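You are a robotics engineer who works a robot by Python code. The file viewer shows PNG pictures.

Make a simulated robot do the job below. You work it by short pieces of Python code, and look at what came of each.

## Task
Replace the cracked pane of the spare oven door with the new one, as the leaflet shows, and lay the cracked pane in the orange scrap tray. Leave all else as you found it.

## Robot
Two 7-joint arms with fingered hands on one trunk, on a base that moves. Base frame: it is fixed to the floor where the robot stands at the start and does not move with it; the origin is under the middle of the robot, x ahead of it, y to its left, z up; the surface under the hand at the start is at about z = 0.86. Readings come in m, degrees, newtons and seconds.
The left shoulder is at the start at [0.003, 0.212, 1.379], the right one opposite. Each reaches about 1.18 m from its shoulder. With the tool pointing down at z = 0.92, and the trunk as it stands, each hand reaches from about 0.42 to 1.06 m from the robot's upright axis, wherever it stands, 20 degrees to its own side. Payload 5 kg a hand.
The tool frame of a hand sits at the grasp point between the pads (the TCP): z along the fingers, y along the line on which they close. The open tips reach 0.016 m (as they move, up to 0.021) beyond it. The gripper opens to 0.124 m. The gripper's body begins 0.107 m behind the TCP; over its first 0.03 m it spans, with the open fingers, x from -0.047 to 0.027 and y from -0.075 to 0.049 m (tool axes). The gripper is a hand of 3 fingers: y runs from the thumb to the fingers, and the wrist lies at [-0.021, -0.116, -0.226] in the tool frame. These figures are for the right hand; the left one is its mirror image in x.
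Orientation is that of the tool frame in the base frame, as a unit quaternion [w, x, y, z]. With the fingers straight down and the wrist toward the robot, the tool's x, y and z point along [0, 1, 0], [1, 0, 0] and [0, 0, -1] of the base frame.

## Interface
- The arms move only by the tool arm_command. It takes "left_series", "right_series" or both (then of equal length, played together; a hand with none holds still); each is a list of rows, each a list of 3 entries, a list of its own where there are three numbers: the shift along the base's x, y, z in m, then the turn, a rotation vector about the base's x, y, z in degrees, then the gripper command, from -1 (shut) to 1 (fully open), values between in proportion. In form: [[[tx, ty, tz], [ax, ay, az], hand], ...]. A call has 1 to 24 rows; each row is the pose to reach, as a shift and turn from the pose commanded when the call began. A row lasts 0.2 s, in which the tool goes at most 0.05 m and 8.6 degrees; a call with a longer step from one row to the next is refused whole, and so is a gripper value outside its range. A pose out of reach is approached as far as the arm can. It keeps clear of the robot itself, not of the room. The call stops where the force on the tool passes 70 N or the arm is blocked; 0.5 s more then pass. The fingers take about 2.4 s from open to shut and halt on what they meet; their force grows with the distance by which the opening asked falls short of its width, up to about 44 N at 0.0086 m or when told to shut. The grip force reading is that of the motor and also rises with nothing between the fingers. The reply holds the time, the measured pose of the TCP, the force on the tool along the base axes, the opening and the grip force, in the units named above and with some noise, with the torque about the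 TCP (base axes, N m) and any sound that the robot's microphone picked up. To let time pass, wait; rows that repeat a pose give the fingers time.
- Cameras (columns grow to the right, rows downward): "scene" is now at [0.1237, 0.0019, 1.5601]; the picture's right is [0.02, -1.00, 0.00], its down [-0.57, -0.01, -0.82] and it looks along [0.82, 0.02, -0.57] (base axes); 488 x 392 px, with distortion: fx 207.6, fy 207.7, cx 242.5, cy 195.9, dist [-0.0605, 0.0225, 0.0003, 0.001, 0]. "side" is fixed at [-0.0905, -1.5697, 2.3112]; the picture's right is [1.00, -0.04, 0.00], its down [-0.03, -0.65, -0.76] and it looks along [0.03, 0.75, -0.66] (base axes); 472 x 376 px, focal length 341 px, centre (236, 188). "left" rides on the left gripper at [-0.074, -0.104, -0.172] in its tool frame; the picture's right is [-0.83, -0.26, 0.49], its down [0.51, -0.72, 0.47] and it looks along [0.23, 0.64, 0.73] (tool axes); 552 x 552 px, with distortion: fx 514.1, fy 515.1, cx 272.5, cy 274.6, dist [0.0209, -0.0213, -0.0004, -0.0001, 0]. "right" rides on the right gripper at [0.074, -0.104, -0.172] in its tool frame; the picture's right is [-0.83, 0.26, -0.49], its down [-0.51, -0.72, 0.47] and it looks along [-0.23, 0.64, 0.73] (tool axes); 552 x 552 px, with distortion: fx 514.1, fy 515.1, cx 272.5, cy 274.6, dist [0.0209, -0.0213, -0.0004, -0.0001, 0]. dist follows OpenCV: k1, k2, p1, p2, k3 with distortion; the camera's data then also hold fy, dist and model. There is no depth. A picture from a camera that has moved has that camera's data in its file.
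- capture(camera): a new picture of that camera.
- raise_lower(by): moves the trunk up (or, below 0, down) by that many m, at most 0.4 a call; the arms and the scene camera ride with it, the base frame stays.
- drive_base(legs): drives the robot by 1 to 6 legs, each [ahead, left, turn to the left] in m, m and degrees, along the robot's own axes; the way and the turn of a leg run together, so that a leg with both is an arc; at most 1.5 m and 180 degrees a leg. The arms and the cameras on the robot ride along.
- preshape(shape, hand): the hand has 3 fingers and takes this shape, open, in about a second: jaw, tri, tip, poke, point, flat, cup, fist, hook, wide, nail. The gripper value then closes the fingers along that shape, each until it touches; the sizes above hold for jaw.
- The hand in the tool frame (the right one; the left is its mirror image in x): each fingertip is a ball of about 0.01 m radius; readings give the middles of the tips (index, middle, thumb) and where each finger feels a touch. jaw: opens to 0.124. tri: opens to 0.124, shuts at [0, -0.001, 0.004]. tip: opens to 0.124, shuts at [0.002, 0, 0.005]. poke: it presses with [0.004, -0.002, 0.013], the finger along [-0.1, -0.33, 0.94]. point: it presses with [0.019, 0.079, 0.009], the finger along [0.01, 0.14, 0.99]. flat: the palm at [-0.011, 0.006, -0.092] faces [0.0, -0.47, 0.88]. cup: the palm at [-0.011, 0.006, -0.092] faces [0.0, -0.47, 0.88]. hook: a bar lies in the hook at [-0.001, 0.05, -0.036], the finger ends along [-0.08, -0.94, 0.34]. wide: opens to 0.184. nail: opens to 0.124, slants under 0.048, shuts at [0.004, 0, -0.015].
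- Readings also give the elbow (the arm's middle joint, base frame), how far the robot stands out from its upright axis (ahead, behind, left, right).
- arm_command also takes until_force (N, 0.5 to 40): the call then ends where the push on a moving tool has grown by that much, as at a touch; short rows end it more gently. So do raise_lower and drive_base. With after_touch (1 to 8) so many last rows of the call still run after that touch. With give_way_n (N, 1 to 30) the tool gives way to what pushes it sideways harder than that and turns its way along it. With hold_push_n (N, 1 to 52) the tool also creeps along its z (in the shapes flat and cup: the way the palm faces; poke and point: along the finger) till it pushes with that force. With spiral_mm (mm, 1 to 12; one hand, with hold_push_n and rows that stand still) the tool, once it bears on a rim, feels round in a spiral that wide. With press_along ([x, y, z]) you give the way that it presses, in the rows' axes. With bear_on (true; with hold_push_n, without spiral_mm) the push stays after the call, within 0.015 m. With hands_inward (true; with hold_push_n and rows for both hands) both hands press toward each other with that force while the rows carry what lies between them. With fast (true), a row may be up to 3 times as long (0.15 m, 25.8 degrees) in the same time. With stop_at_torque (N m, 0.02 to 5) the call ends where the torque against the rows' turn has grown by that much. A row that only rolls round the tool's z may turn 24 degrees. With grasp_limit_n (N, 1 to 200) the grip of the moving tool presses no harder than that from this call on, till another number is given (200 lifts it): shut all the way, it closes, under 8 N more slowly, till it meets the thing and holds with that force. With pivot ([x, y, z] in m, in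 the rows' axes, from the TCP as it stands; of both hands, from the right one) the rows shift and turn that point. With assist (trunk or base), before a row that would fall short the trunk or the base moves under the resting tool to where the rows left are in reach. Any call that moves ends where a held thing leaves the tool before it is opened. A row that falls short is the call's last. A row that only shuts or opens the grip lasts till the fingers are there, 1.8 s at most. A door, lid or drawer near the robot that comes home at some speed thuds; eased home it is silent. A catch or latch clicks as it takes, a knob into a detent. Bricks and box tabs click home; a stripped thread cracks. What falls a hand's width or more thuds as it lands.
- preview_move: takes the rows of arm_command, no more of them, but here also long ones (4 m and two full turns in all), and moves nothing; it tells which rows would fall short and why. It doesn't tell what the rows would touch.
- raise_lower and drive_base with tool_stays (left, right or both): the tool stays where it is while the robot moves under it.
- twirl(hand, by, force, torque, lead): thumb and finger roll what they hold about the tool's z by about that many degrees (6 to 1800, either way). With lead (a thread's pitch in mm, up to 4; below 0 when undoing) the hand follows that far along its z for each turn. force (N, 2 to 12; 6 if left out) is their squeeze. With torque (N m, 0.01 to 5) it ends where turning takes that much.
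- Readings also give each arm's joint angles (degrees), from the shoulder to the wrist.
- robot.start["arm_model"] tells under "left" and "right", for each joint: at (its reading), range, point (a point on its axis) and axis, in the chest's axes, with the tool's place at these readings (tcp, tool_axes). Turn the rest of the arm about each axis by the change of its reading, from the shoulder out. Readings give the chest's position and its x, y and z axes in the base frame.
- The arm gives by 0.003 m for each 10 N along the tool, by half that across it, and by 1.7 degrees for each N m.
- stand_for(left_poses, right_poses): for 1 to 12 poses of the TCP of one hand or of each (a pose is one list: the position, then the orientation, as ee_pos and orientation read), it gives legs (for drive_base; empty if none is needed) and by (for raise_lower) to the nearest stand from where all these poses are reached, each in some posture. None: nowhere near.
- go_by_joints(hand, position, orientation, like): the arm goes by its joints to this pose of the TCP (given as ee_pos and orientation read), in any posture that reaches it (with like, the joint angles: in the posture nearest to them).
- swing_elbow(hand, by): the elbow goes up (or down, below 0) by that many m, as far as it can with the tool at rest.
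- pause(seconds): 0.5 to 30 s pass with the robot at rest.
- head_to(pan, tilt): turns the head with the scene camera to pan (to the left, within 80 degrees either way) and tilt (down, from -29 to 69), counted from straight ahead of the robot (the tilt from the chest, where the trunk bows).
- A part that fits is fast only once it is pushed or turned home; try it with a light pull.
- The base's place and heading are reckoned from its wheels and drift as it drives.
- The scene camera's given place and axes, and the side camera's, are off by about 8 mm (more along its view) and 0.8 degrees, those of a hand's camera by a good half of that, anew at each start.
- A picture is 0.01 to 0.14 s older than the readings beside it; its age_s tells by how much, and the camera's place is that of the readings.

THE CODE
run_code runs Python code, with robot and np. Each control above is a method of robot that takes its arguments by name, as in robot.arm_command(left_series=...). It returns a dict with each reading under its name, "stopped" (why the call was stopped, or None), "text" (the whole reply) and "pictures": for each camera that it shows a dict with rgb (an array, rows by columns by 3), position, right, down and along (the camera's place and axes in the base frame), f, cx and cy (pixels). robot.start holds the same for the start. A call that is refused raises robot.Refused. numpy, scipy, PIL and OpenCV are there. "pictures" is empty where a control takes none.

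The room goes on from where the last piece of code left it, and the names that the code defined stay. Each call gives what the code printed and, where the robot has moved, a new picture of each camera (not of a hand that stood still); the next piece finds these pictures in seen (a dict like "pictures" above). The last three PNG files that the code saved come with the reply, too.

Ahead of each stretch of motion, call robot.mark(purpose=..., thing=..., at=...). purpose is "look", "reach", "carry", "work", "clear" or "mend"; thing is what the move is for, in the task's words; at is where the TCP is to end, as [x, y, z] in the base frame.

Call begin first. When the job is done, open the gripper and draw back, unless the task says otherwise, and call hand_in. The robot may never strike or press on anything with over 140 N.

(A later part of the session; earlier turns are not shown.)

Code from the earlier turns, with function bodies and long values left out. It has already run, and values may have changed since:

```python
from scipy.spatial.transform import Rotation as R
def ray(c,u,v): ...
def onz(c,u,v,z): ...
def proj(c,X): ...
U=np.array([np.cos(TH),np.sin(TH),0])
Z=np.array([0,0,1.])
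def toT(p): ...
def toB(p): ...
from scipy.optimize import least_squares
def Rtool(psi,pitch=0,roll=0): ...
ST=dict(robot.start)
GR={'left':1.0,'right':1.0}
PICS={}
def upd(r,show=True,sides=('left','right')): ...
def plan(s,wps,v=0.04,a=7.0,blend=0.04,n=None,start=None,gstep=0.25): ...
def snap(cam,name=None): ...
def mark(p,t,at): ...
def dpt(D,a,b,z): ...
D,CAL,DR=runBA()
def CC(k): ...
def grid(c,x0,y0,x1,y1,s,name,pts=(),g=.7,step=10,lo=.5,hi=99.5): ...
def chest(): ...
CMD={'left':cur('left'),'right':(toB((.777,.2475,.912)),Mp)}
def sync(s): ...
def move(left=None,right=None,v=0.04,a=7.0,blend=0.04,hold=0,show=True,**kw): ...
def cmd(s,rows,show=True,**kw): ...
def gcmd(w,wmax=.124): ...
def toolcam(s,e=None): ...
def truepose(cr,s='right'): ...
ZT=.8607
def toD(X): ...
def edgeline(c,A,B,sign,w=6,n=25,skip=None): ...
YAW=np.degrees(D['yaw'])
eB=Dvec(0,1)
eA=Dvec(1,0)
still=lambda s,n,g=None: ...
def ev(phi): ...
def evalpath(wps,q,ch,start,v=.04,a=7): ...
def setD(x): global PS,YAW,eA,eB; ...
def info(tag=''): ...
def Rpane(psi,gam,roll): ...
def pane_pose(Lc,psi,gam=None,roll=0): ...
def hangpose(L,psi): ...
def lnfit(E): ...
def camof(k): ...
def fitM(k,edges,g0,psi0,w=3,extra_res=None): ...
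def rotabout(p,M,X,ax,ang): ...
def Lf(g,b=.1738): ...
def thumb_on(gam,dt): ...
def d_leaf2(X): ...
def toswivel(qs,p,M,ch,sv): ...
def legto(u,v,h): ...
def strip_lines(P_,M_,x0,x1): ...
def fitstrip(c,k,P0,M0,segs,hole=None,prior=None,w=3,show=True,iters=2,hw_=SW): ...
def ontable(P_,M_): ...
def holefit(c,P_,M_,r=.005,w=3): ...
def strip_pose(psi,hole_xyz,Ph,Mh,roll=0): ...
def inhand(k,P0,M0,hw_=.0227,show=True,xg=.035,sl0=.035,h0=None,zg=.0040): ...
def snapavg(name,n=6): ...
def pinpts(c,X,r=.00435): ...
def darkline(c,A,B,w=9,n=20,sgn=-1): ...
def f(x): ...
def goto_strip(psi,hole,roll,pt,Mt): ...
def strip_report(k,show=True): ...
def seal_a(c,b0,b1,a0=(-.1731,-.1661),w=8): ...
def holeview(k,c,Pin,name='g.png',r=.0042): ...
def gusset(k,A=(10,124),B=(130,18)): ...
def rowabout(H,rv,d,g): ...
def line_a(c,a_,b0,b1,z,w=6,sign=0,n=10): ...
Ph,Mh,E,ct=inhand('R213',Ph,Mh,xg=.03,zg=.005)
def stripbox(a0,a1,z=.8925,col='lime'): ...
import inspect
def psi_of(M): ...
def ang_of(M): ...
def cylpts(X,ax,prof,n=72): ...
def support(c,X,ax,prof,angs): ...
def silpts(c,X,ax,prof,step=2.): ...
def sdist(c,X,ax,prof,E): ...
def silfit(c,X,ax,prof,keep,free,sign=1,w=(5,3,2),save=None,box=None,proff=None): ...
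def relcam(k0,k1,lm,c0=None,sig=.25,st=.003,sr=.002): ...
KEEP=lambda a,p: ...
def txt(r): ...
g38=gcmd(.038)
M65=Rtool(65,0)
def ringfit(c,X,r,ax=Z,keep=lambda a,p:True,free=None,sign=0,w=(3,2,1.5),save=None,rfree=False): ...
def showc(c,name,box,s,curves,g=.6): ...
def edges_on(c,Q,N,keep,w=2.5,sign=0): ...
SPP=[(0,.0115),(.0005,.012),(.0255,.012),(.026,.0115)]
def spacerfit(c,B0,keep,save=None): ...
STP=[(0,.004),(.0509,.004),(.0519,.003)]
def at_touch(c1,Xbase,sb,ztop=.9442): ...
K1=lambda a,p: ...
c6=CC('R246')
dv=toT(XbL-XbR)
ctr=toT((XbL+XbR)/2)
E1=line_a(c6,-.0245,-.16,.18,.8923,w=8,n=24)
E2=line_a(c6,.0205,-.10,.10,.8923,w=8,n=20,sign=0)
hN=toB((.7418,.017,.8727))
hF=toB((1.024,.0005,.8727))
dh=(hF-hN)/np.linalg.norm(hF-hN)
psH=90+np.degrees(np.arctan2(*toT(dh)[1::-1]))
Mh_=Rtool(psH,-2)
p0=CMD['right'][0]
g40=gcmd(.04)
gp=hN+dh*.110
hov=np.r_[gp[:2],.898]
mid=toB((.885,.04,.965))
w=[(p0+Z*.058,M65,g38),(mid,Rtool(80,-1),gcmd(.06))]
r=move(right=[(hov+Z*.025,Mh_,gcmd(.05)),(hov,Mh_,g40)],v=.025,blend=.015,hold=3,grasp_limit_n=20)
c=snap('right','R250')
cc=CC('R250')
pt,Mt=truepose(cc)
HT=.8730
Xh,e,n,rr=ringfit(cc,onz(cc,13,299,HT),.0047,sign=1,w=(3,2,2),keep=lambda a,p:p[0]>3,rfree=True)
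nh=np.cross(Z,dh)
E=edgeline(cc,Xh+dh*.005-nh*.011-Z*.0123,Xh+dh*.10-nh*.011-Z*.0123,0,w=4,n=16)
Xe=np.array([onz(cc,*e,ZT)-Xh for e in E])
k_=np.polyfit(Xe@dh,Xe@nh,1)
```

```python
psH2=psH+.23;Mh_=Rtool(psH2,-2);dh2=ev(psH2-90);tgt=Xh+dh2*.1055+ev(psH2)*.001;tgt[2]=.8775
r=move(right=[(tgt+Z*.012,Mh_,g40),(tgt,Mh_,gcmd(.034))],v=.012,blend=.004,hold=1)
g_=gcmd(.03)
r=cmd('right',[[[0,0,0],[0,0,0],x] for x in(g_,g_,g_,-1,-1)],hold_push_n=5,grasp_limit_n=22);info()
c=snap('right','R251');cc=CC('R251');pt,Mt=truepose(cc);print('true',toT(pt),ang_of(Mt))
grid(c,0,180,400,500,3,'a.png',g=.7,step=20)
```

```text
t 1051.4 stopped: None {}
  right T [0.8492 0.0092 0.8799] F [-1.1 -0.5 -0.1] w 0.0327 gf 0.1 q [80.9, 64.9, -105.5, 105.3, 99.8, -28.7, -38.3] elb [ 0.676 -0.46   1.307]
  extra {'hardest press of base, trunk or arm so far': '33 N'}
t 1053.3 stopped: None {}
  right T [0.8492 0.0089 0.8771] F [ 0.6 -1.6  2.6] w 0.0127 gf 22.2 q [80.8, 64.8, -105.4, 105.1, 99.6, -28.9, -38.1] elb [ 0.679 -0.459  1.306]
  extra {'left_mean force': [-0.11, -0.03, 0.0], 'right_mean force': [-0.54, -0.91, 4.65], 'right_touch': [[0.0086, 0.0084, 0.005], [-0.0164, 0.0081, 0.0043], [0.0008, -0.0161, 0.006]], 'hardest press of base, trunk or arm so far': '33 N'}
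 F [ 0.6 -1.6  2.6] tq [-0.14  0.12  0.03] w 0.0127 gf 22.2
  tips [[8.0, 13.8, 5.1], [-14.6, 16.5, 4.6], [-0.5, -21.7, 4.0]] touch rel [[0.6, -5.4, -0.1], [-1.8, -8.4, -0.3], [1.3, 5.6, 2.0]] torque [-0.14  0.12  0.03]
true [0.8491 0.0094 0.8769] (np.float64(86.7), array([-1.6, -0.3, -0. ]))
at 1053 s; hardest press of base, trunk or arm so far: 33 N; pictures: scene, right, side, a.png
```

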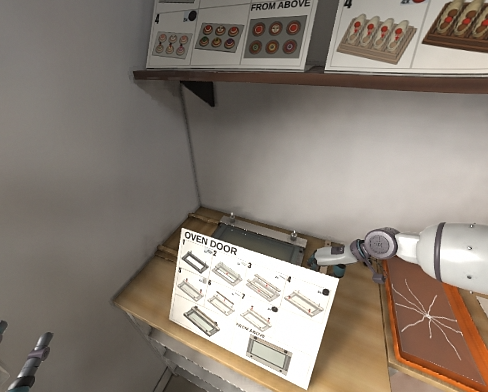

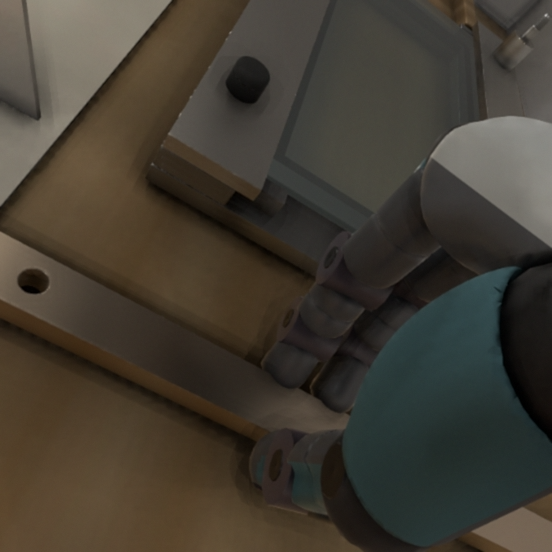

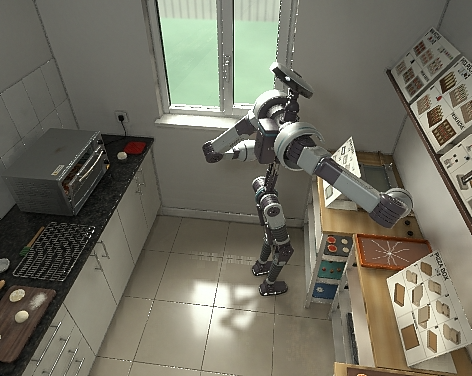

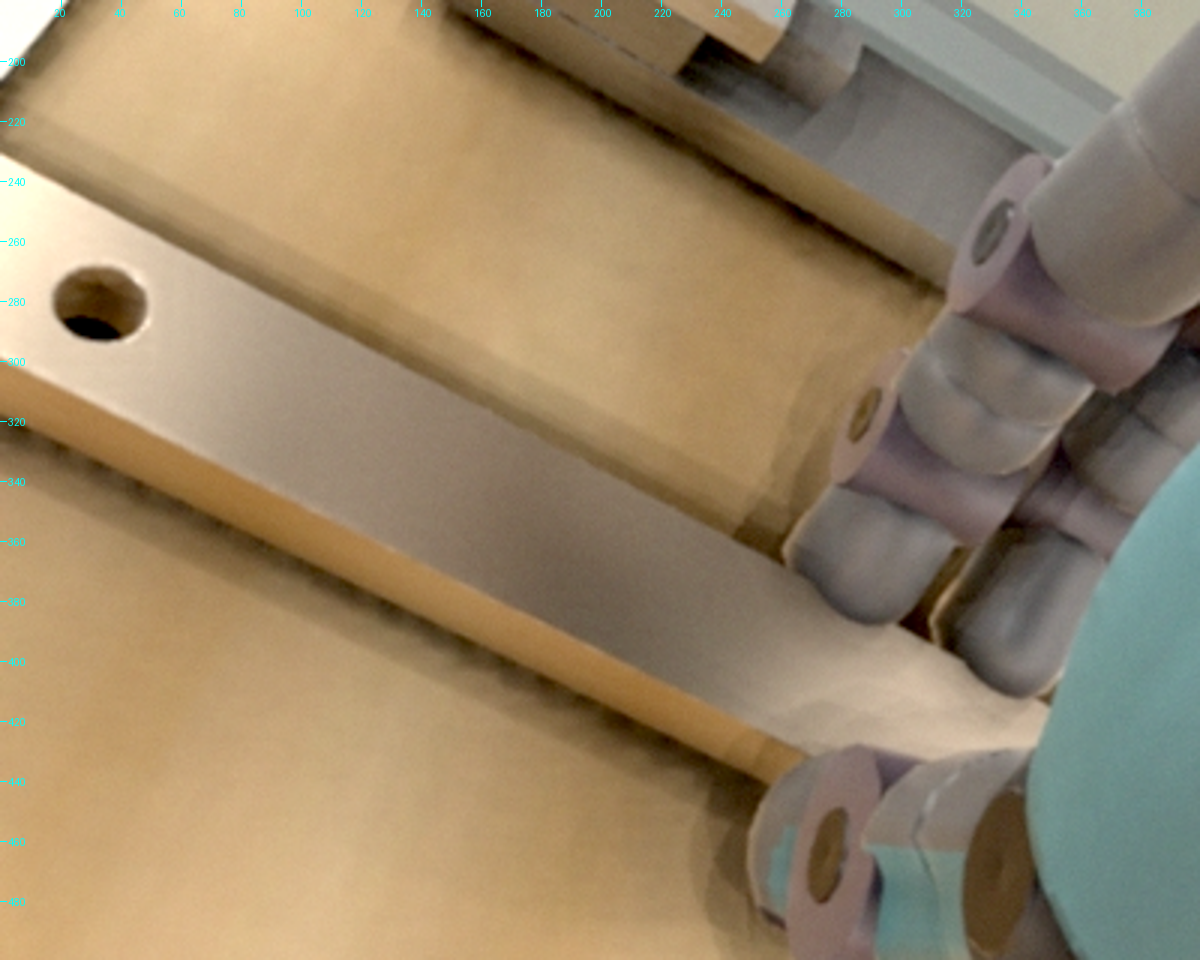

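```python
p,M=CMD['right'];H=p+M@np.array([0,-.022,.015]);xa=M[:,0]
rows=[rowabout(H,xa*a_,np.zeros(3),-1) for a_ in(0,0,1,2,2.2,2.2)]
r=cmd('right',rows,hold_push_n=9,grasp_limit_n=3);info()
r=cmd('right',still('right',3,-1),hold_push_n=7,grasp_limit_n=22);info()
c=snap('right','R252');cc=CC('R252');pt,Mt=truepose(cc);print('true',toT(pt),ang_of(Mt))
grid(c,0,180,400,500,3,'a.png',g=.7,step=20)
```

```text
t 1054.9 stopped: None {}
  right T [0.8496 0.0109 0.8771] F [-0.4 -1.2  8.4] w 0.0133 gf 3.2 q [81.6, 63.9, -106.0, 105.0, 97.0, -30.1, -35.2] elb [ 0.683 -0.454  1.309]
  extra {'right_touch': [[0.0117, 0.0122, 0.0124], [-0.0157, 0.0083, 0.0048], [0.0017, -0.0178, 0.0082]], 'hardest press of base, trunk or arm so far': '33 N'}
 F [-0.4 -1.2  8.4] tq [ 0.01  0.11 -0.03] w 0.0133 gf 3.2
  tips [[8.5, 15.4, 5.8], [-15.0, 17.2, 5.4], [0.3, -22.2, 3.5]] touch rel [[3.2, -3.2, 6.6], [-0.7, -8.9, -0.6], [1.4, 4.4, 4.7]] torque [ 0.01  0.11 -0.03]
t 1055.9 stopped: None {}
  right T [0.8501 0.0111 0.8769] F [0.3 0.6 7.5] w 0.0132 gf 21.4 q [81.5, 63.9, -106.0, 105.0, 97.0, -29.9, -35.2] elb [ 0.681 -0.454  1.305]
  extra {'left_mean force': [0.43, 0.1, -0.12], 'right_mean force': [0.16, 0.5, 6.39], 'right_touch': [[0.0116, 0.0104, 0.0073], [-0.016, 0.0087, 0.0032], [0.001, -0.0147, 0.0056]], 'hardest press of base, trunk or arm so far': '33 N'}
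 F [0.3 0.6 7.5] tq [ 0.03  0.1  -0.03] w 0.0132 gf 21.4
  tips [[10.0, 14.4, 5.1], [-15.7, 15.8, 3.9], [0.6, -20.8, 3.8]] touch rel [[1.6, -4.0, 2.2], [-0.3, -7.1, -0.7], [0.4, 6.1, 1.8]] torque [ 0.03  0.1  -0.03]
true [0.8489 0.012  0.8751] (np.float64(86.8), array([-0.1, -0.5,  0. ]))
at 1056 s; hardest press of base, trunk or arm so far: 33 N; pictures: scene, side, a.png
```

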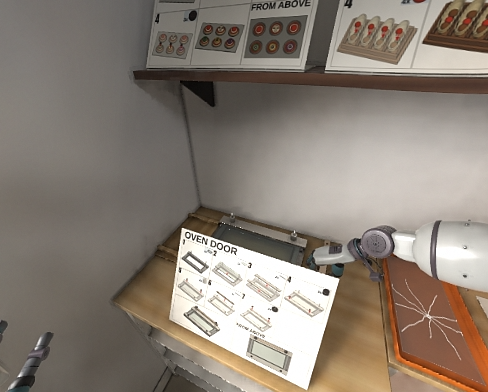

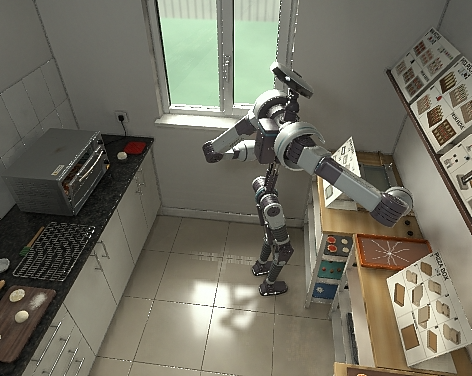

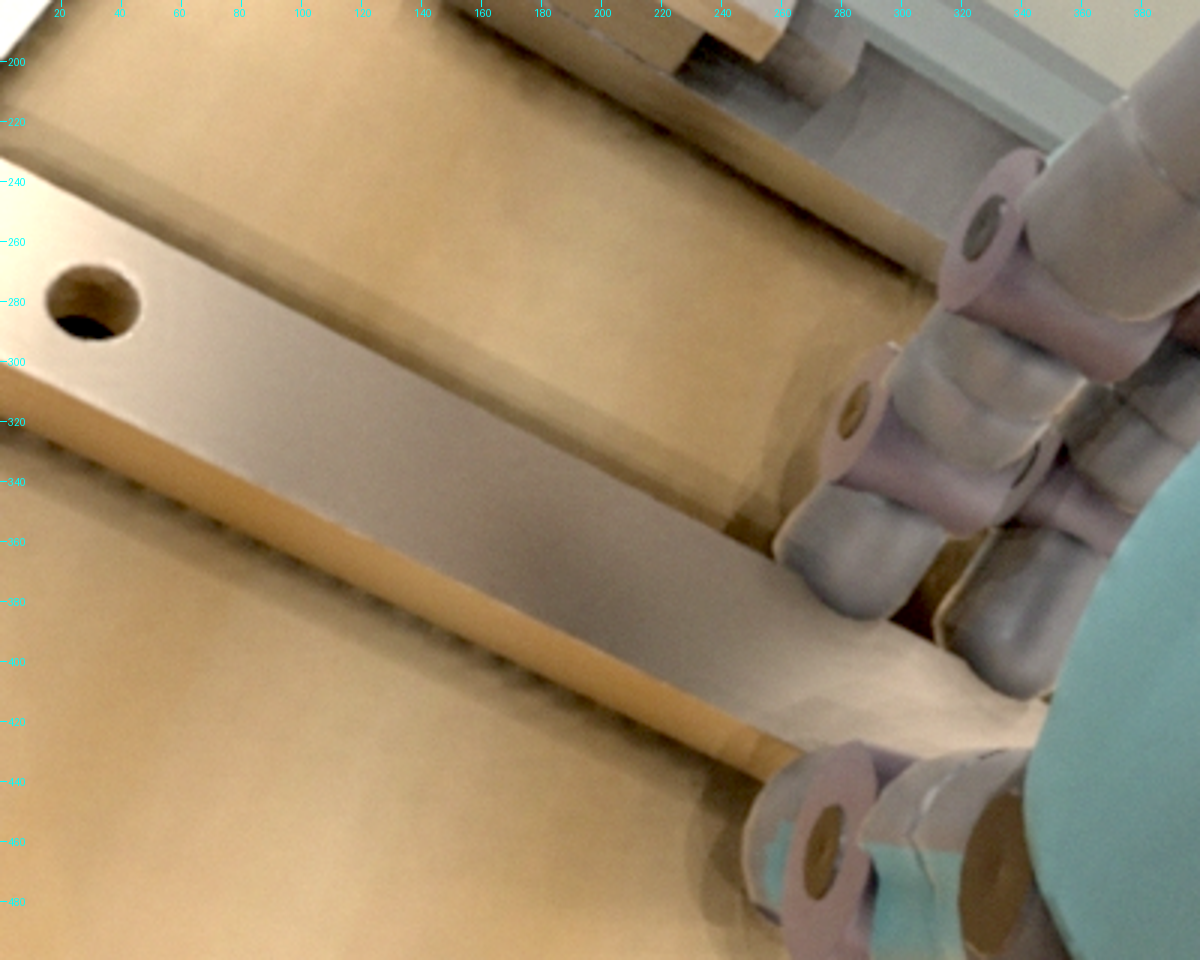

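```python
HW,HH=.0111,.0123
def hfit(k,P0,M0,prior,w=(5,2.5,1.5),xr=(.012,-.085),show=True,c=None):
    "handle frame: origin top face at the visible hole, x outward, y to fingers, z down; in tool axes"
    c=c or dict(toolcam('right'),rgb=PICS[k]['rgb']);P_,M_=P0,M0
    for w_ in w:
        Xh_,e,n,_=silfit(c,P_,M_[:,2],[(0,.0048),(1e-5,.0048)],lambda a,p:p[0]>3,[M_[:,0],M_[:,1]],sign=1,w=(w_,min(w_,2)));h=proj(c,Xh_)[0]
        ob=[(y,z,edgeline(c,P_+M_@[xr[0]-dx,y,z],P_+M_@[xr[1]+d2,y,z],sg,w=w_,n=20)) for y,z,sg,dx,d2 in((HW,0,0,0,0),(-HW,0,0,.012,0),(-HW,HH,0,.012,0))]
        un=lambda x:(P0+M0@x[:3],M0@R.from_rotvec(x[3:]).as_matrix())
        def f(x):
            P_,M_=un(x);r=[]
            for y,z,E in ob:
                n=np.cross(P_+M_@[0,y,z]-c['position'],P_+M_@[.1,y,z]-c['position']);n/=np.linalg.norm(n);r+=[ray(c,*e)[1]@n*514/.6 for e in E]
            return np.r_[r,(proj(c,P_)[0]-h)/.3,prior(P_,M_)]
        s=least_squares(f,np.zeros(6),x_scale=[.001]*3+[.003]*3,loss='soft_l1');P_,M_=un(s.x)
    n_=sum(len(o[2]) for o in ob)
    if show: print(k,'hole px',h.round(1),'hole',(P_*1000).round(2),'far',((P_+M_@[-.28,0,0])*1000).round(2),'rotvec',R.from_matrix(M_).as_rotvec(degrees=True).round(2),'res %.2f'%(np.median(np.abs(s.fun[:n_]))*.6),s.fun[n_:].round(1))
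    return P_,M_,np.vstack([o[2] for o in ob]+[h[None]])
pt[2]=.876
Mw=Rtool(psH2,0);P0=Mt.T@(np.r_[onz(cc,31,280,HT)[:2],HT]-pt);M0=Mt.T@Mw
pr0=lambda P_,M_:np.r_[(Mt@M_)[2,:2]/.002,((pt+Mt@P_)[2]-HT)/.0004]
Ph0,Mh0,E=hfit('R252',P0,M0,pr0)
mark('carry','handle',dpt(D,0,.035,.934))
r=cmd('right',[[Z*z,[0,0,0],-1] for z in(.004,.009,.015,.021,.025,.025,.025)]);info();sync('right')
c=snap('right','R253')
G0=Ph0+Mh0@[-.106,0,0]
prg=lambda P_,M_:np.r_[((P_+M_@[-.106,0,0])[2]-G0[2])/.0006,(M_[2,1]-Mh0[2,1])/.03]
Ph1,Mh1,E=hfit('R253',Ph0,Mh0,prg)
grid(c,0,180,400,500,3,'a.png',[tuple(e) for e in E],g=.7,step=20)
```

```text
R252 hole px [ 30.8 280.4] hole [105.91  -4.59   4.35] far [-174.      2.28    6.74] rotvec [ 0.46  0.48 -1.41] res 0.22 [-0.3  0.6  0.3 -3.2 -5.5]
t 1057.4 stopped: None {}
  right T [0.8482 0.0105 0.8983] F [ 0.1  0.4 -1.6] w 0.0131 gf 21.7 q [82.8, 65.0, -105.1, 106.8, 96.4, -32.0, -33.6] elb [ 0.679 -0.461  1.314]
  extra {'left_mean force': [0.14, 0.2, -0.22], 'right_mean force': [-0.46, 0.03, -1.23], 'right_touch': [[0.0087, 0.008, 0.0053], [-0.0158, 0.0084, 0.0049], [0.0006, -0.0143, 0.0042]], 'hardest press of base, trunk or arm so far': '33 N'}
 F [ 0.1  0.4 -1.6] tq [0.01 0.05 0.01] w 0.0131 gf 21.7
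  tips [[10.0, 14.4, 5.1], [-15.5, 15.5, 5.1], [0.6, -20.8, 3.8]] touch rel [[-1.3, -6.4, 0.2], [-0.3, -7.1, -0.2], [0.0, 6.5, 0.4]] torque [0.01 0.05 0.01]
R253 hole px [ 30.8 278.5] hole [105.83  -5.36   1.53] far [-173.81    3.99   12.25] rotvec [ 2.38  2.15 -1.96] res 0.24 [-0.1  0.1  0.6  1.1]
at 1057 s; hardest press of base, trunk or arm so far: 33 N; pictures: scene, right, side, a.png
```

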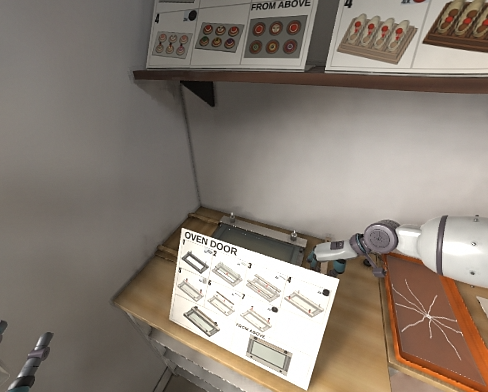

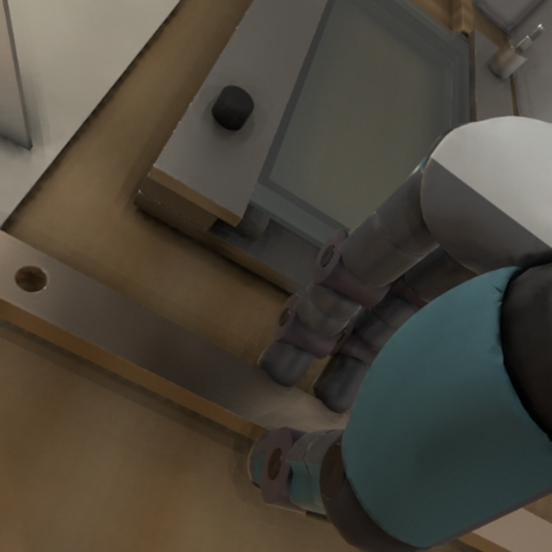

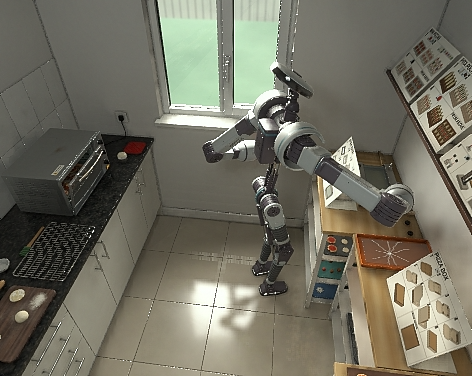

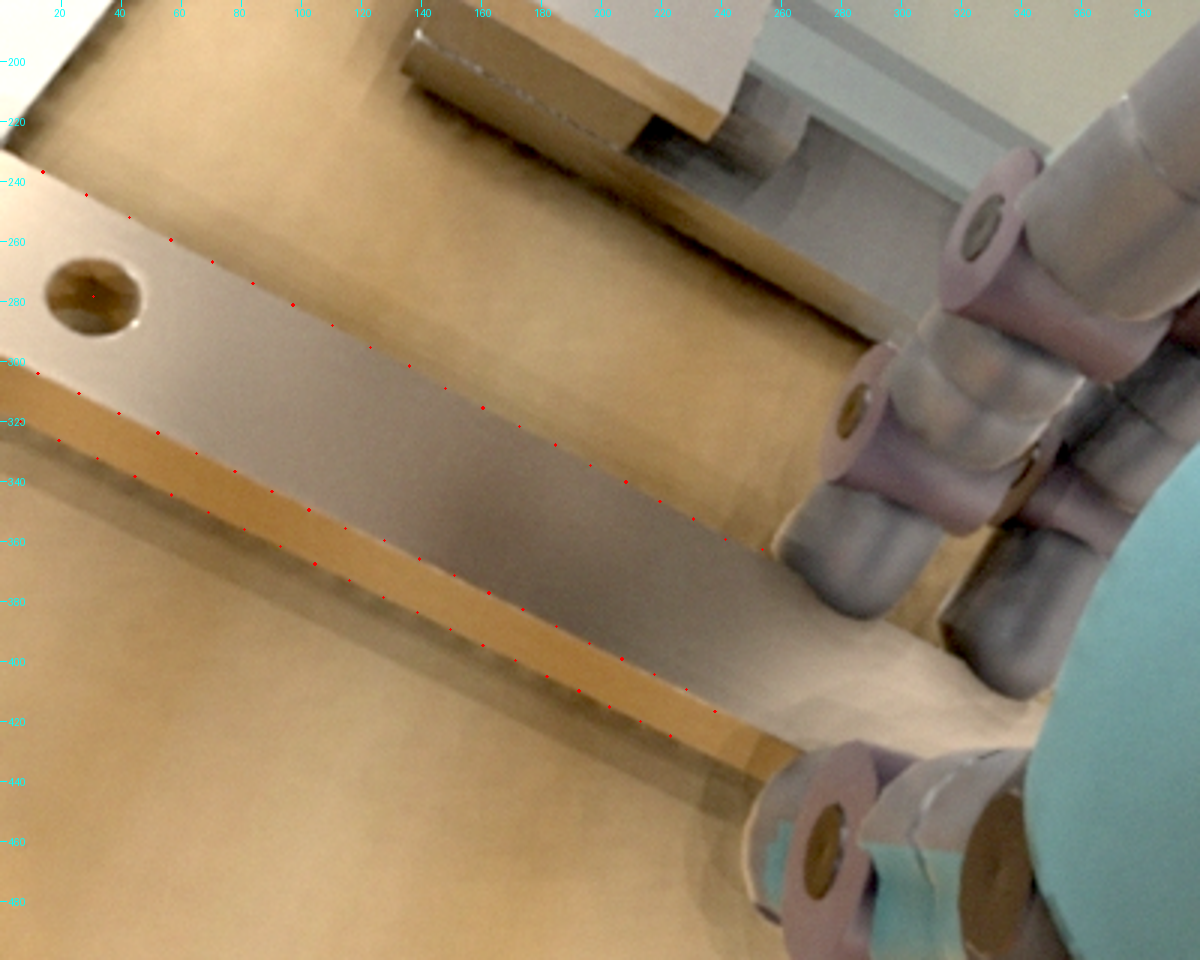

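```python
HW,HH=.011,.012
Ph0,Mh0,E=hfit('R252',P0,M0,pr0)
G0=Ph0+Mh0@[-.106,0,0]
def prg(P_,M_,G=None): 
    G=G0 if G is None else G;g=P_+M_@[-.106,0,0];return np.r_[(g[2]-G[2])/.0004,(g[0]-G[0])/.0002,(M_[2,1]-Mh0[2,1])/.02]
Ph1,Mh1,E=hfit('R253',Ph0,Mh0,prg)
def hpose(hole,dyaw=0,tilt=0,P_=None,M_=None):
    "tool pose for the handle's hole (top face) at 'hole'; tilt>0: far (right) end up"
    P_=Ph if P_ is None else P_;M_=Mh if M_ is None else M_
    M=Rtool(YAW+dyaw,0,-tilt)@M_.T;return np.array(hole)-M@P_,M
Ph,Mh=Ph1,Mh1
sL=dpt(D,0,.14,.9442);sR=dpt(D,0,-.14,.9442)
pH,MH=hpose(sL+Z*.019-eA*.019,0,1.5);print(toT(pH),ang_of(MH),'far end',toD(pH+MH@(Ph+Mh@[-.28,0,HH])))
p0,M0_=CMD['right']
w=[(p0+Z*.06+U*.002,M0_,-1),(toB((.875,.09,.985)),Rtool(55,0,-1.5),-1),(toB((.93,.24,.985)),Rtool(12,0,-2),-1),(pH+Z*.012,MH,-1),(pH,MH,-1)]
print(evalpath(w,np.array(ST['right_joint angles']),chest(),CMD['right'],v=.035,a=6))
pl=plan('right',w,.01,1.5,.03,start=CMD['right'])
Xs=np.array([toT(p+M@(Ph+Mh@[x,y,HH])) for p,M,_ in pl for x in np.linspace(-.305,.025,34) for y in(-HW,HW)])
print('u range',Xs[:,0].min(),Xs[:,0].max(),'stud dist',[np.linalg.norm(Xs-toT(s_),axis=1).min().round(4) for s_ in(sL,sR)])
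```

```text
R252 hole px [ 30.7 280.4] hole [105.62  -5.53   2.54] far [-174.29    1.      4.88] rotvec [ 0.4   0.47 -1.34] res 0.19 [-0.3  0.7  0.2 -2.6 -1. ]
R253 hole px [ 30.8 278.5] hole [105.49  -6.43  -0.5 ] far [-174.16    2.99   10.03] rotvec [ 2.62  2.11 -1.98] res 0.26 [-0.1  0.1  0.1 -0.2  1.9]
[0.9656 0.3121 0.9696] (np.float64(-2.6), array([-2.7, -3.6,  0. ])) far end [-0.019  -0.1402  0.9585]
(19, {'leaf': (0.051, 'cam'), 'rear': (0.036, 'finger')}, 29, [84, 22, -94, 85, 39, -85, 94], 89)
u range 0.7170367141079965 1.055092218831072 stud dist [np.float64(0.0115), np.float64(0.017)]
at 1057 s; hardest press of base, trunk or arm so far: 33 N; pictures: none, as the robot has not moved
```

```python
r=move(right=w,v=.035,a=6,blend=.03,hold=4)
c=snap('right','R254');cc=CC('R254');info();pt,Mt=truepose(cc);print('cmd',toT(CMD['right'][0]),'true',toT(pt),ang_of(Mt),ang_of(CMD['right'][1]))
Ph2,Mh2,E=hfit('R254',Ph1,Mh1,prg)
grid(c,0,140,400,552,3,'a.png',[tuple(e) for e in E]+[(*q,'lime') for q in silpts(cc,sL-Z*.0519,Z,STP)[0]],g=.7,step=20)
```

```text
t 1062.1 stopped: None {}
  right T [0.9668 0.312  0.9681] F [-0.3  0.6 -1. ] w 0.0131 gf 22.1 q [83.0, 21.7, -93.1, 84.9, 38.0, -85.0, 93.1] elb [ 0.779 -0.12   1.268]
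  extra {'left_mean force': [-0.03, 0.18, 0.15], 'right_mean force': [0.48, 0.09, -1.25], 'right_touch': [[0.009, 0.0074, 0.0053], [-0.0161, 0.0089, 0.0053], [0.0018, -0.0136, 0.0041]], 'hardest press of base, trunk or arm so far': '33 N'}
 F [-0.3  0.6 -1. ] tq [ 0.02 -0.02 -0.01] w 0.0131 gf 22.1
  tips [[8.9, 14.0, 5.5], [-15.5, 15.5, 5.1], [0.6, -20.8, 3.8]] touch rel [[0.1, -6.6, -0.2], [-0.6, -6.6, 0.2], [1.2, 7.2, 0.3]] torque [ 0.02 -0.02 -0.01]
cmd [0.9656 0.3121 0.9696] true [0.9652 0.3127 0.9702] (np.float64(-2.3), array([-2.6, -3.5, -0. ])) (np.float64(-2.6), array([-2.7, -3.6,  0. ]))
R254 hole px [ 35.  272.7] hole [105.27  -4.79  -2.26] far [-174.28   -0.67   13.  ] rotvec [ 1.32  3.12 -0.88] res 0.11 [-0.3 -0.2  0.2 -1.1  0.8]
at 1062 s; hardest press of base, trunk or arm so far: 33 N; pictures: scene, right, side, a.png
```

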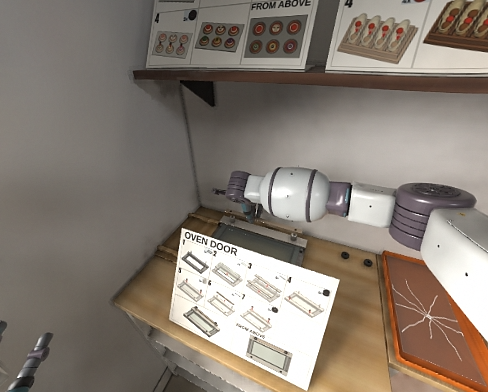

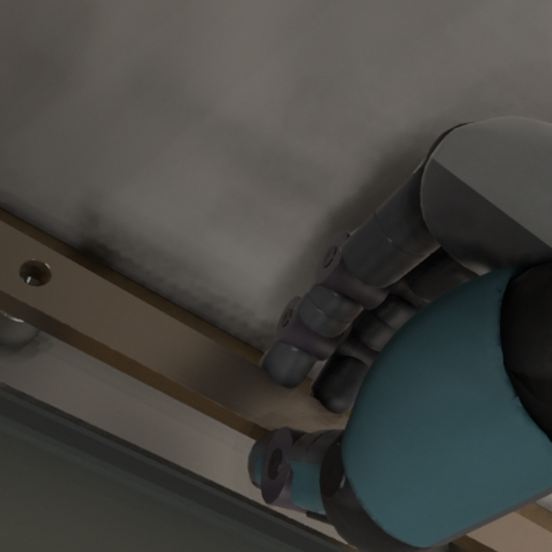

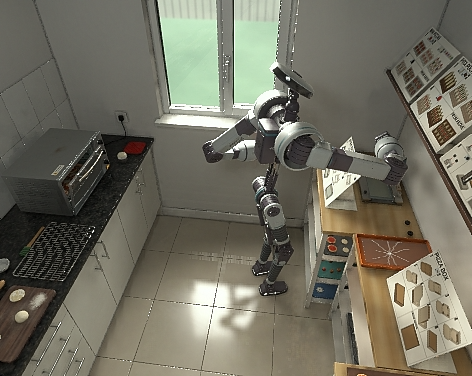

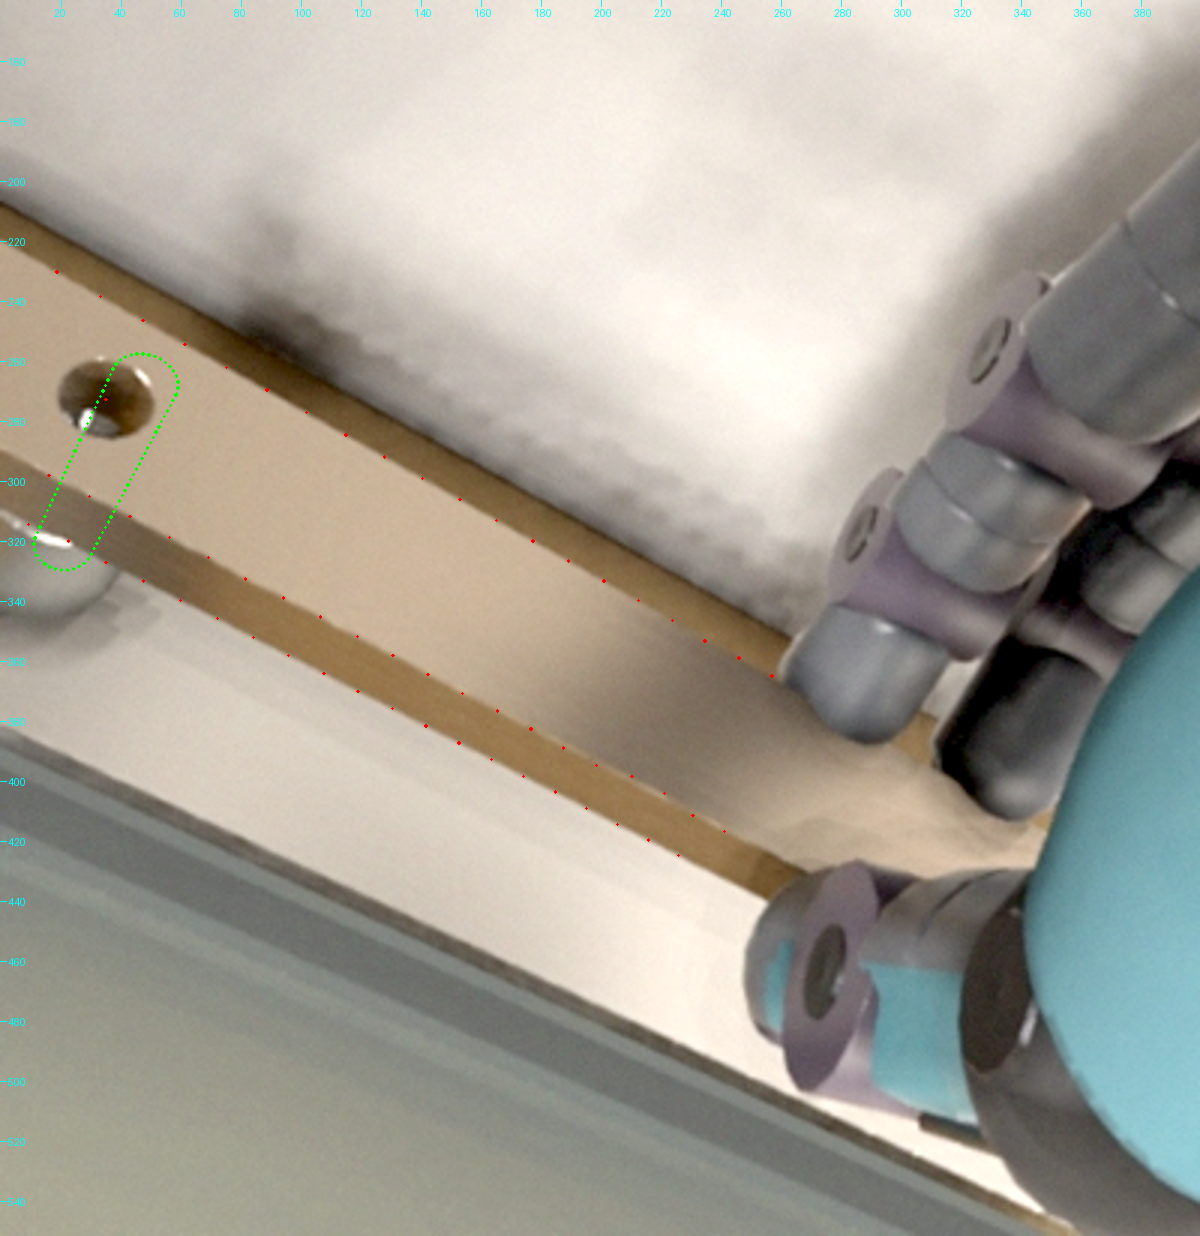

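```python
Ph,Mh=Ph2,Mh2
def hrep(c,P_=None,M_=None):
    P_=Ph if P_ is None else P_;M_=Mh if M_ is None else M_
    pt,Mt=truepose(c);a=toD(pt+Mt@(P_+M_@[0,0,HH]));b=toD(pt+Mt@(P_+M_@[-.28,0,HH]));print('  hole bottom',a.round(4),'far bottom',b.round(4),'arm offset',(toT(pt-CMD['right'][0])*1000).round(1),R.from_matrix(Mt@CMD['right'][1].T).as_rotvec(degrees=True).round(2));return a,b
hrep(cc);line_a(cc,-.0272,.13,.02,.8923,w=4)
pH,MH=hpose(sL+Z*(.004+HH),0,1.5);print(toT(pH),ang_of(MH))
r=move(right=[(pH+Z*.002,MH,-1),(pH,MH,-1)],v=.008,a=1,blend=.002,hold=3)
c=snap('right','R255');cc=CC('R255');info()
Ph,Mh,E=hfit('R255',Ph,Mh,prg);hrep(cc);line_a(cc,-.0272,.13,.02,.8923,w=4)
showc(c,'a.png',(0,230,130,400),7,[(E,'red'),(silpts(cc,sL-Z*.0519,Z,STP)[0],'lime'),(silpts(cc,sL-Z*.0519,Z,SPP)[0],'cyan')],g=.7)
```

```text
hole bottom [-0.0182  0.1404  0.9539] far bottom [-0.0217 -0.1396  0.9557] arm offset [-0.4  0.6  0.7] [0.12 0.05 0.33]
  line -0.0272: a at b0 -0.0279 slope 0.0049 res 0.03 mm
[0.985  0.3122 0.9665] (np.float64(-1.6), array([-1.4, -4.6, -0. ]))
t 1063.8 stopped: None {}
  right T [0.9868 0.3118 0.9658] F [ 0.2 -0.1 -1.3] w 0.0131 gf 21.5 q [83.6, 20.9, -93.4, 81.0, 39.9, -82.8, 90.0] elb [ 0.778 -0.118  1.272]
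  extra {'left_mean force': [-0.04, 0.21, 0.24], 'right_mean force': [0.09, 0.31, -0.95], 'right_touch': [[0.0094, 0.0081, 0.0051], [-0.0157, 0.0094, 0.0049], [0.0017, -0.0137, 0.0042]], 'hardest press of base, trunk or arm so far': '33 N'}
 F [ 0.2 -0.1 -1.3] tq [0.07 0.02 0.01] w 0.0131 gf 21.5
  tips [[8.9, 14.0, 5.5], [-15.0, 15.7, 4.7], [0.6, -20.8, 3.8]] touch rel [[0.5, -5.9, -0.4], [-0.7, -6.3, 0.2], [1.1, 7.1, 0.4]] torque [0.07 0.02 0.01]
R255 hole px [ 35.4 272.2] hole [105.28  -4.52  -2.18] far [-174.29   -1.05   13.06] rotvec [ 1.63  3.11 -0.76] res 0.09 [-0.4  0.   0.4 -1.1  1.1]
  hole bottom [0.0012 0.1392 0.948 ] far bottom [-0.0002 -0.1408  0.9537] arm offset [ 0.7 -0.6 -0.7] [ 0.3  -0.23 -0.14]
  line -0.0272: a at b0 -0.0277 slope 0.0057 res 0.06 mm
at 1064 s; hardest press of base, trunk or arm so far: 33 N; pictures: scene, right, side, a.png
```

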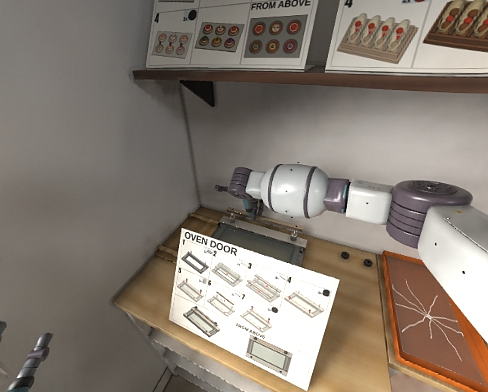

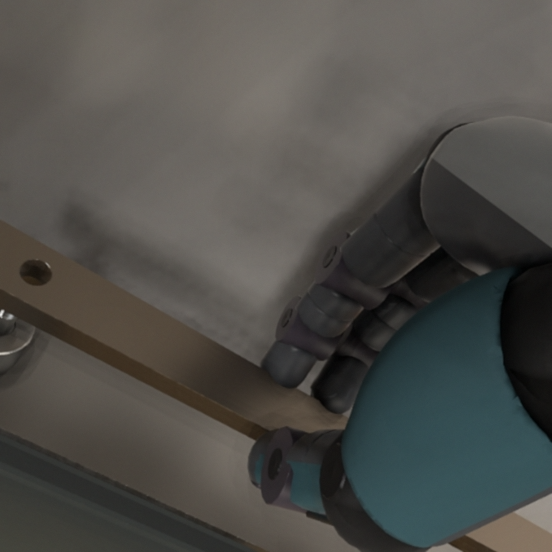

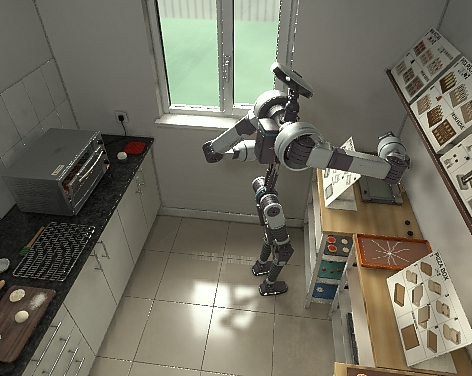

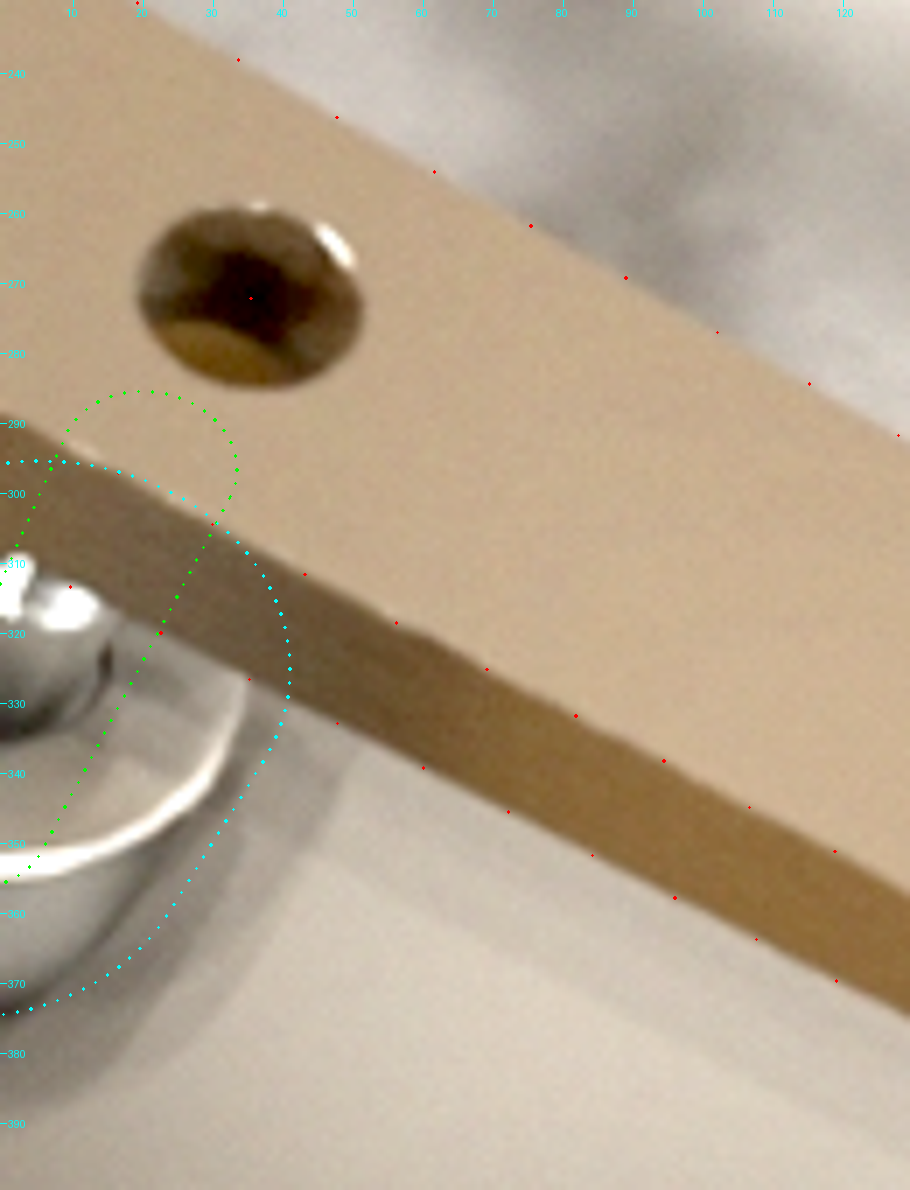

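```python
Es=np.array([(15.8,317.5),(13.6,323),(1,334.8),(6,333.3),(10,329.8)]);Ep=np.array([(35,328),(31.5,339.5),(21,349.5),(10,354),(1,355.3),(1,373.5),(10,368)])
X0=sL-Z*.0519;STU=[(.026,.004),(.0509,.004),(.0519,.003)]
s=least_squares(lambda x:sdist(cc,X0+x[0]*eA+x[1]*eB,Z,STU,Es),[0,0],x_scale=.001);print('stud',s.x,s.fun.round(1));xs=s.x
s=least_squares(lambda x:sdist(cc,X0+x[0]*eA+x[1]*eB,Z,[(.0255,.012),(.026,.0115)],Ep[:5]),[0,0],x_scale=.001);print('spacer',s.x,s.fun.round(1))
Xs_=X0+xs[0]*eA+xs[1]*eB
showc(c,'a.png',(0,230,130,400),7,[(silpts(cc,Xs_,Z,STU)[0],'lime'),(silpts(cc,X0+s.x[0]*eA+s.x[1]*eB,Z,SPP)[0],'cyan')],g=.7)
```

```text
stud [-0.002  0.002] [-0.3  0.2 -0.   0.   0.1]
spacer [-0.0016  0.0016] [-0.1  0.2 -0.1 -0.1  0.1]
at 1064 s; hardest press of base, trunk or arm so far: 33 N; pictures: a.png
```

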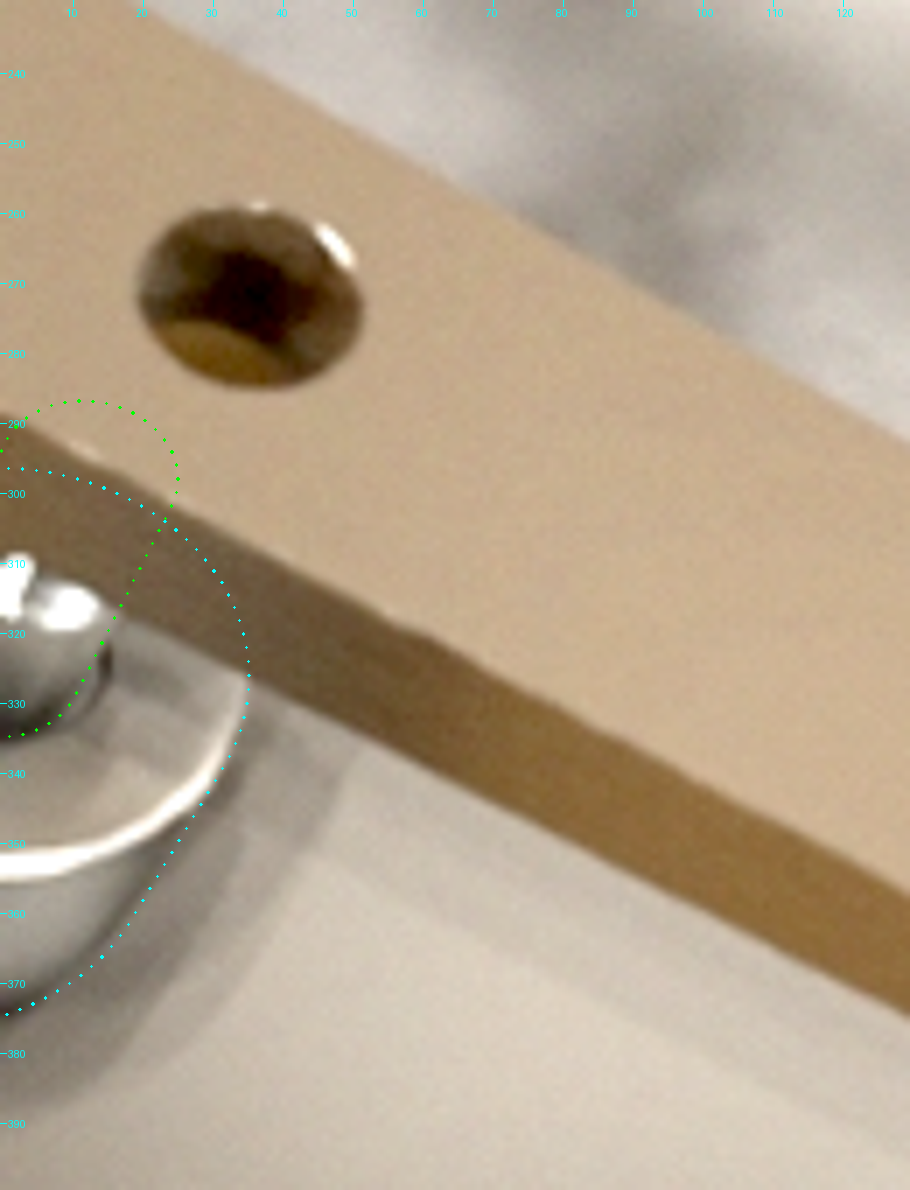

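```python
def studfit(k,cc,x0,zs=.9183):
    "left stud from the spacer's bright top rim and the stud foot"
    X=sL-Z*.0519+x0[0]*eA+x0[1]*eB;Xr=np.r_[X[:2],zs]
    Xr,e,n,_=silfit(cc,Xr,Z,[(-.0005,.012),(0,.0115)],lambda a,p:p[0]>1.5 and 15<a<110,[eA,eB],sign=-1,w=(4,2,2));d=toD(Xr)[:2]-[0,.14]+[-.0004,.0004];print('  stud',(d*1000).round(2),round(e,2),n);return d
def hview(k,cc,d,name='a.png'):
    pt,Mt=truepose(cc);Xs_=sL-Z*.0519+d[0]*eA+d[1]*eB;tc=toolcam('right')
    showc(PICS[k],name,(0,235,90,365),9,[(silpts(cc,Xs_,Z,STU,2.5)[0],'lime'),(proj(cc,cylpts(Xs_,Z,[(.0519,.003)],16)),'yellow'),(proj(tc,cylpts(Ph+Mh@[0,0,HH],Mh[:,2],[(0,.0048)],24)),'red')],g=.6)
print(studfit('R255',cc,xs))
d=eA*-.003+eB*.0027-Z*.0015
r=cmd('right',[[d*f_,[0,0,0],-1] for f_ in(.5,1,1,1)])
c=snap('right','R256');cc=CC('R256')
Ph,Mh,E=hfit('R256',Ph,Mh,prg);hrep(cc);line_a(cc,-.0272,.13,.02,.8923,w=4);xs=studfit('R256',cc,xs);hview('R256',cc,xs)
```

```text
stud [-1.76  2.24] 0.16 28
[-0.0018  0.0022]
t 1064.7 stopped: None {}
  right T [0.9816 0.3134 0.9645] F [-0.3  0.  -1.6] w 0.0131 gf 21.9 q [83.5, 20.8, -93.4, 81.2, 39.7, -83.0, 90.3] elb [ 0.78  -0.114  1.271]
  extra {'left_mean force': [0.43, 0.21, -0.17], 'right_mean force': [0.09, -0.27, -0.72], 'right_touch': [[0.0096, 0.0085, 0.0054], [-0.0163, 0.0092, 0.0055], [0.001, -0.0133, 0.0049]], 'hardest press of base, trunk or arm so far': '33 N'}
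R256 hole px [ 35.7 272. ] hole [104.45  -7.12  -7.77] far [-173.77    3.28   21.97] rotvec [ 0.85  6.08 -2.18] res 0.23 [ 0.1 -3.2  0.2 -2.6  0.3]
  hole bottom [-0.0041  0.1405  0.952 ] far bottom [ 0.0013 -0.1393  0.9435] arm offset [ 0.7 -2.2 -0.7] [ 0.27 -0.19 -0.26]
  line -0.0272: a at b0 -0.0274 slope 0.0075 res 0.05 mm
  stud [-1.37  1.97] 0.15 34
at 1065 s; hardest press of base, trunk or arm so far: 33 N; pictures: scene, side, a.png
```

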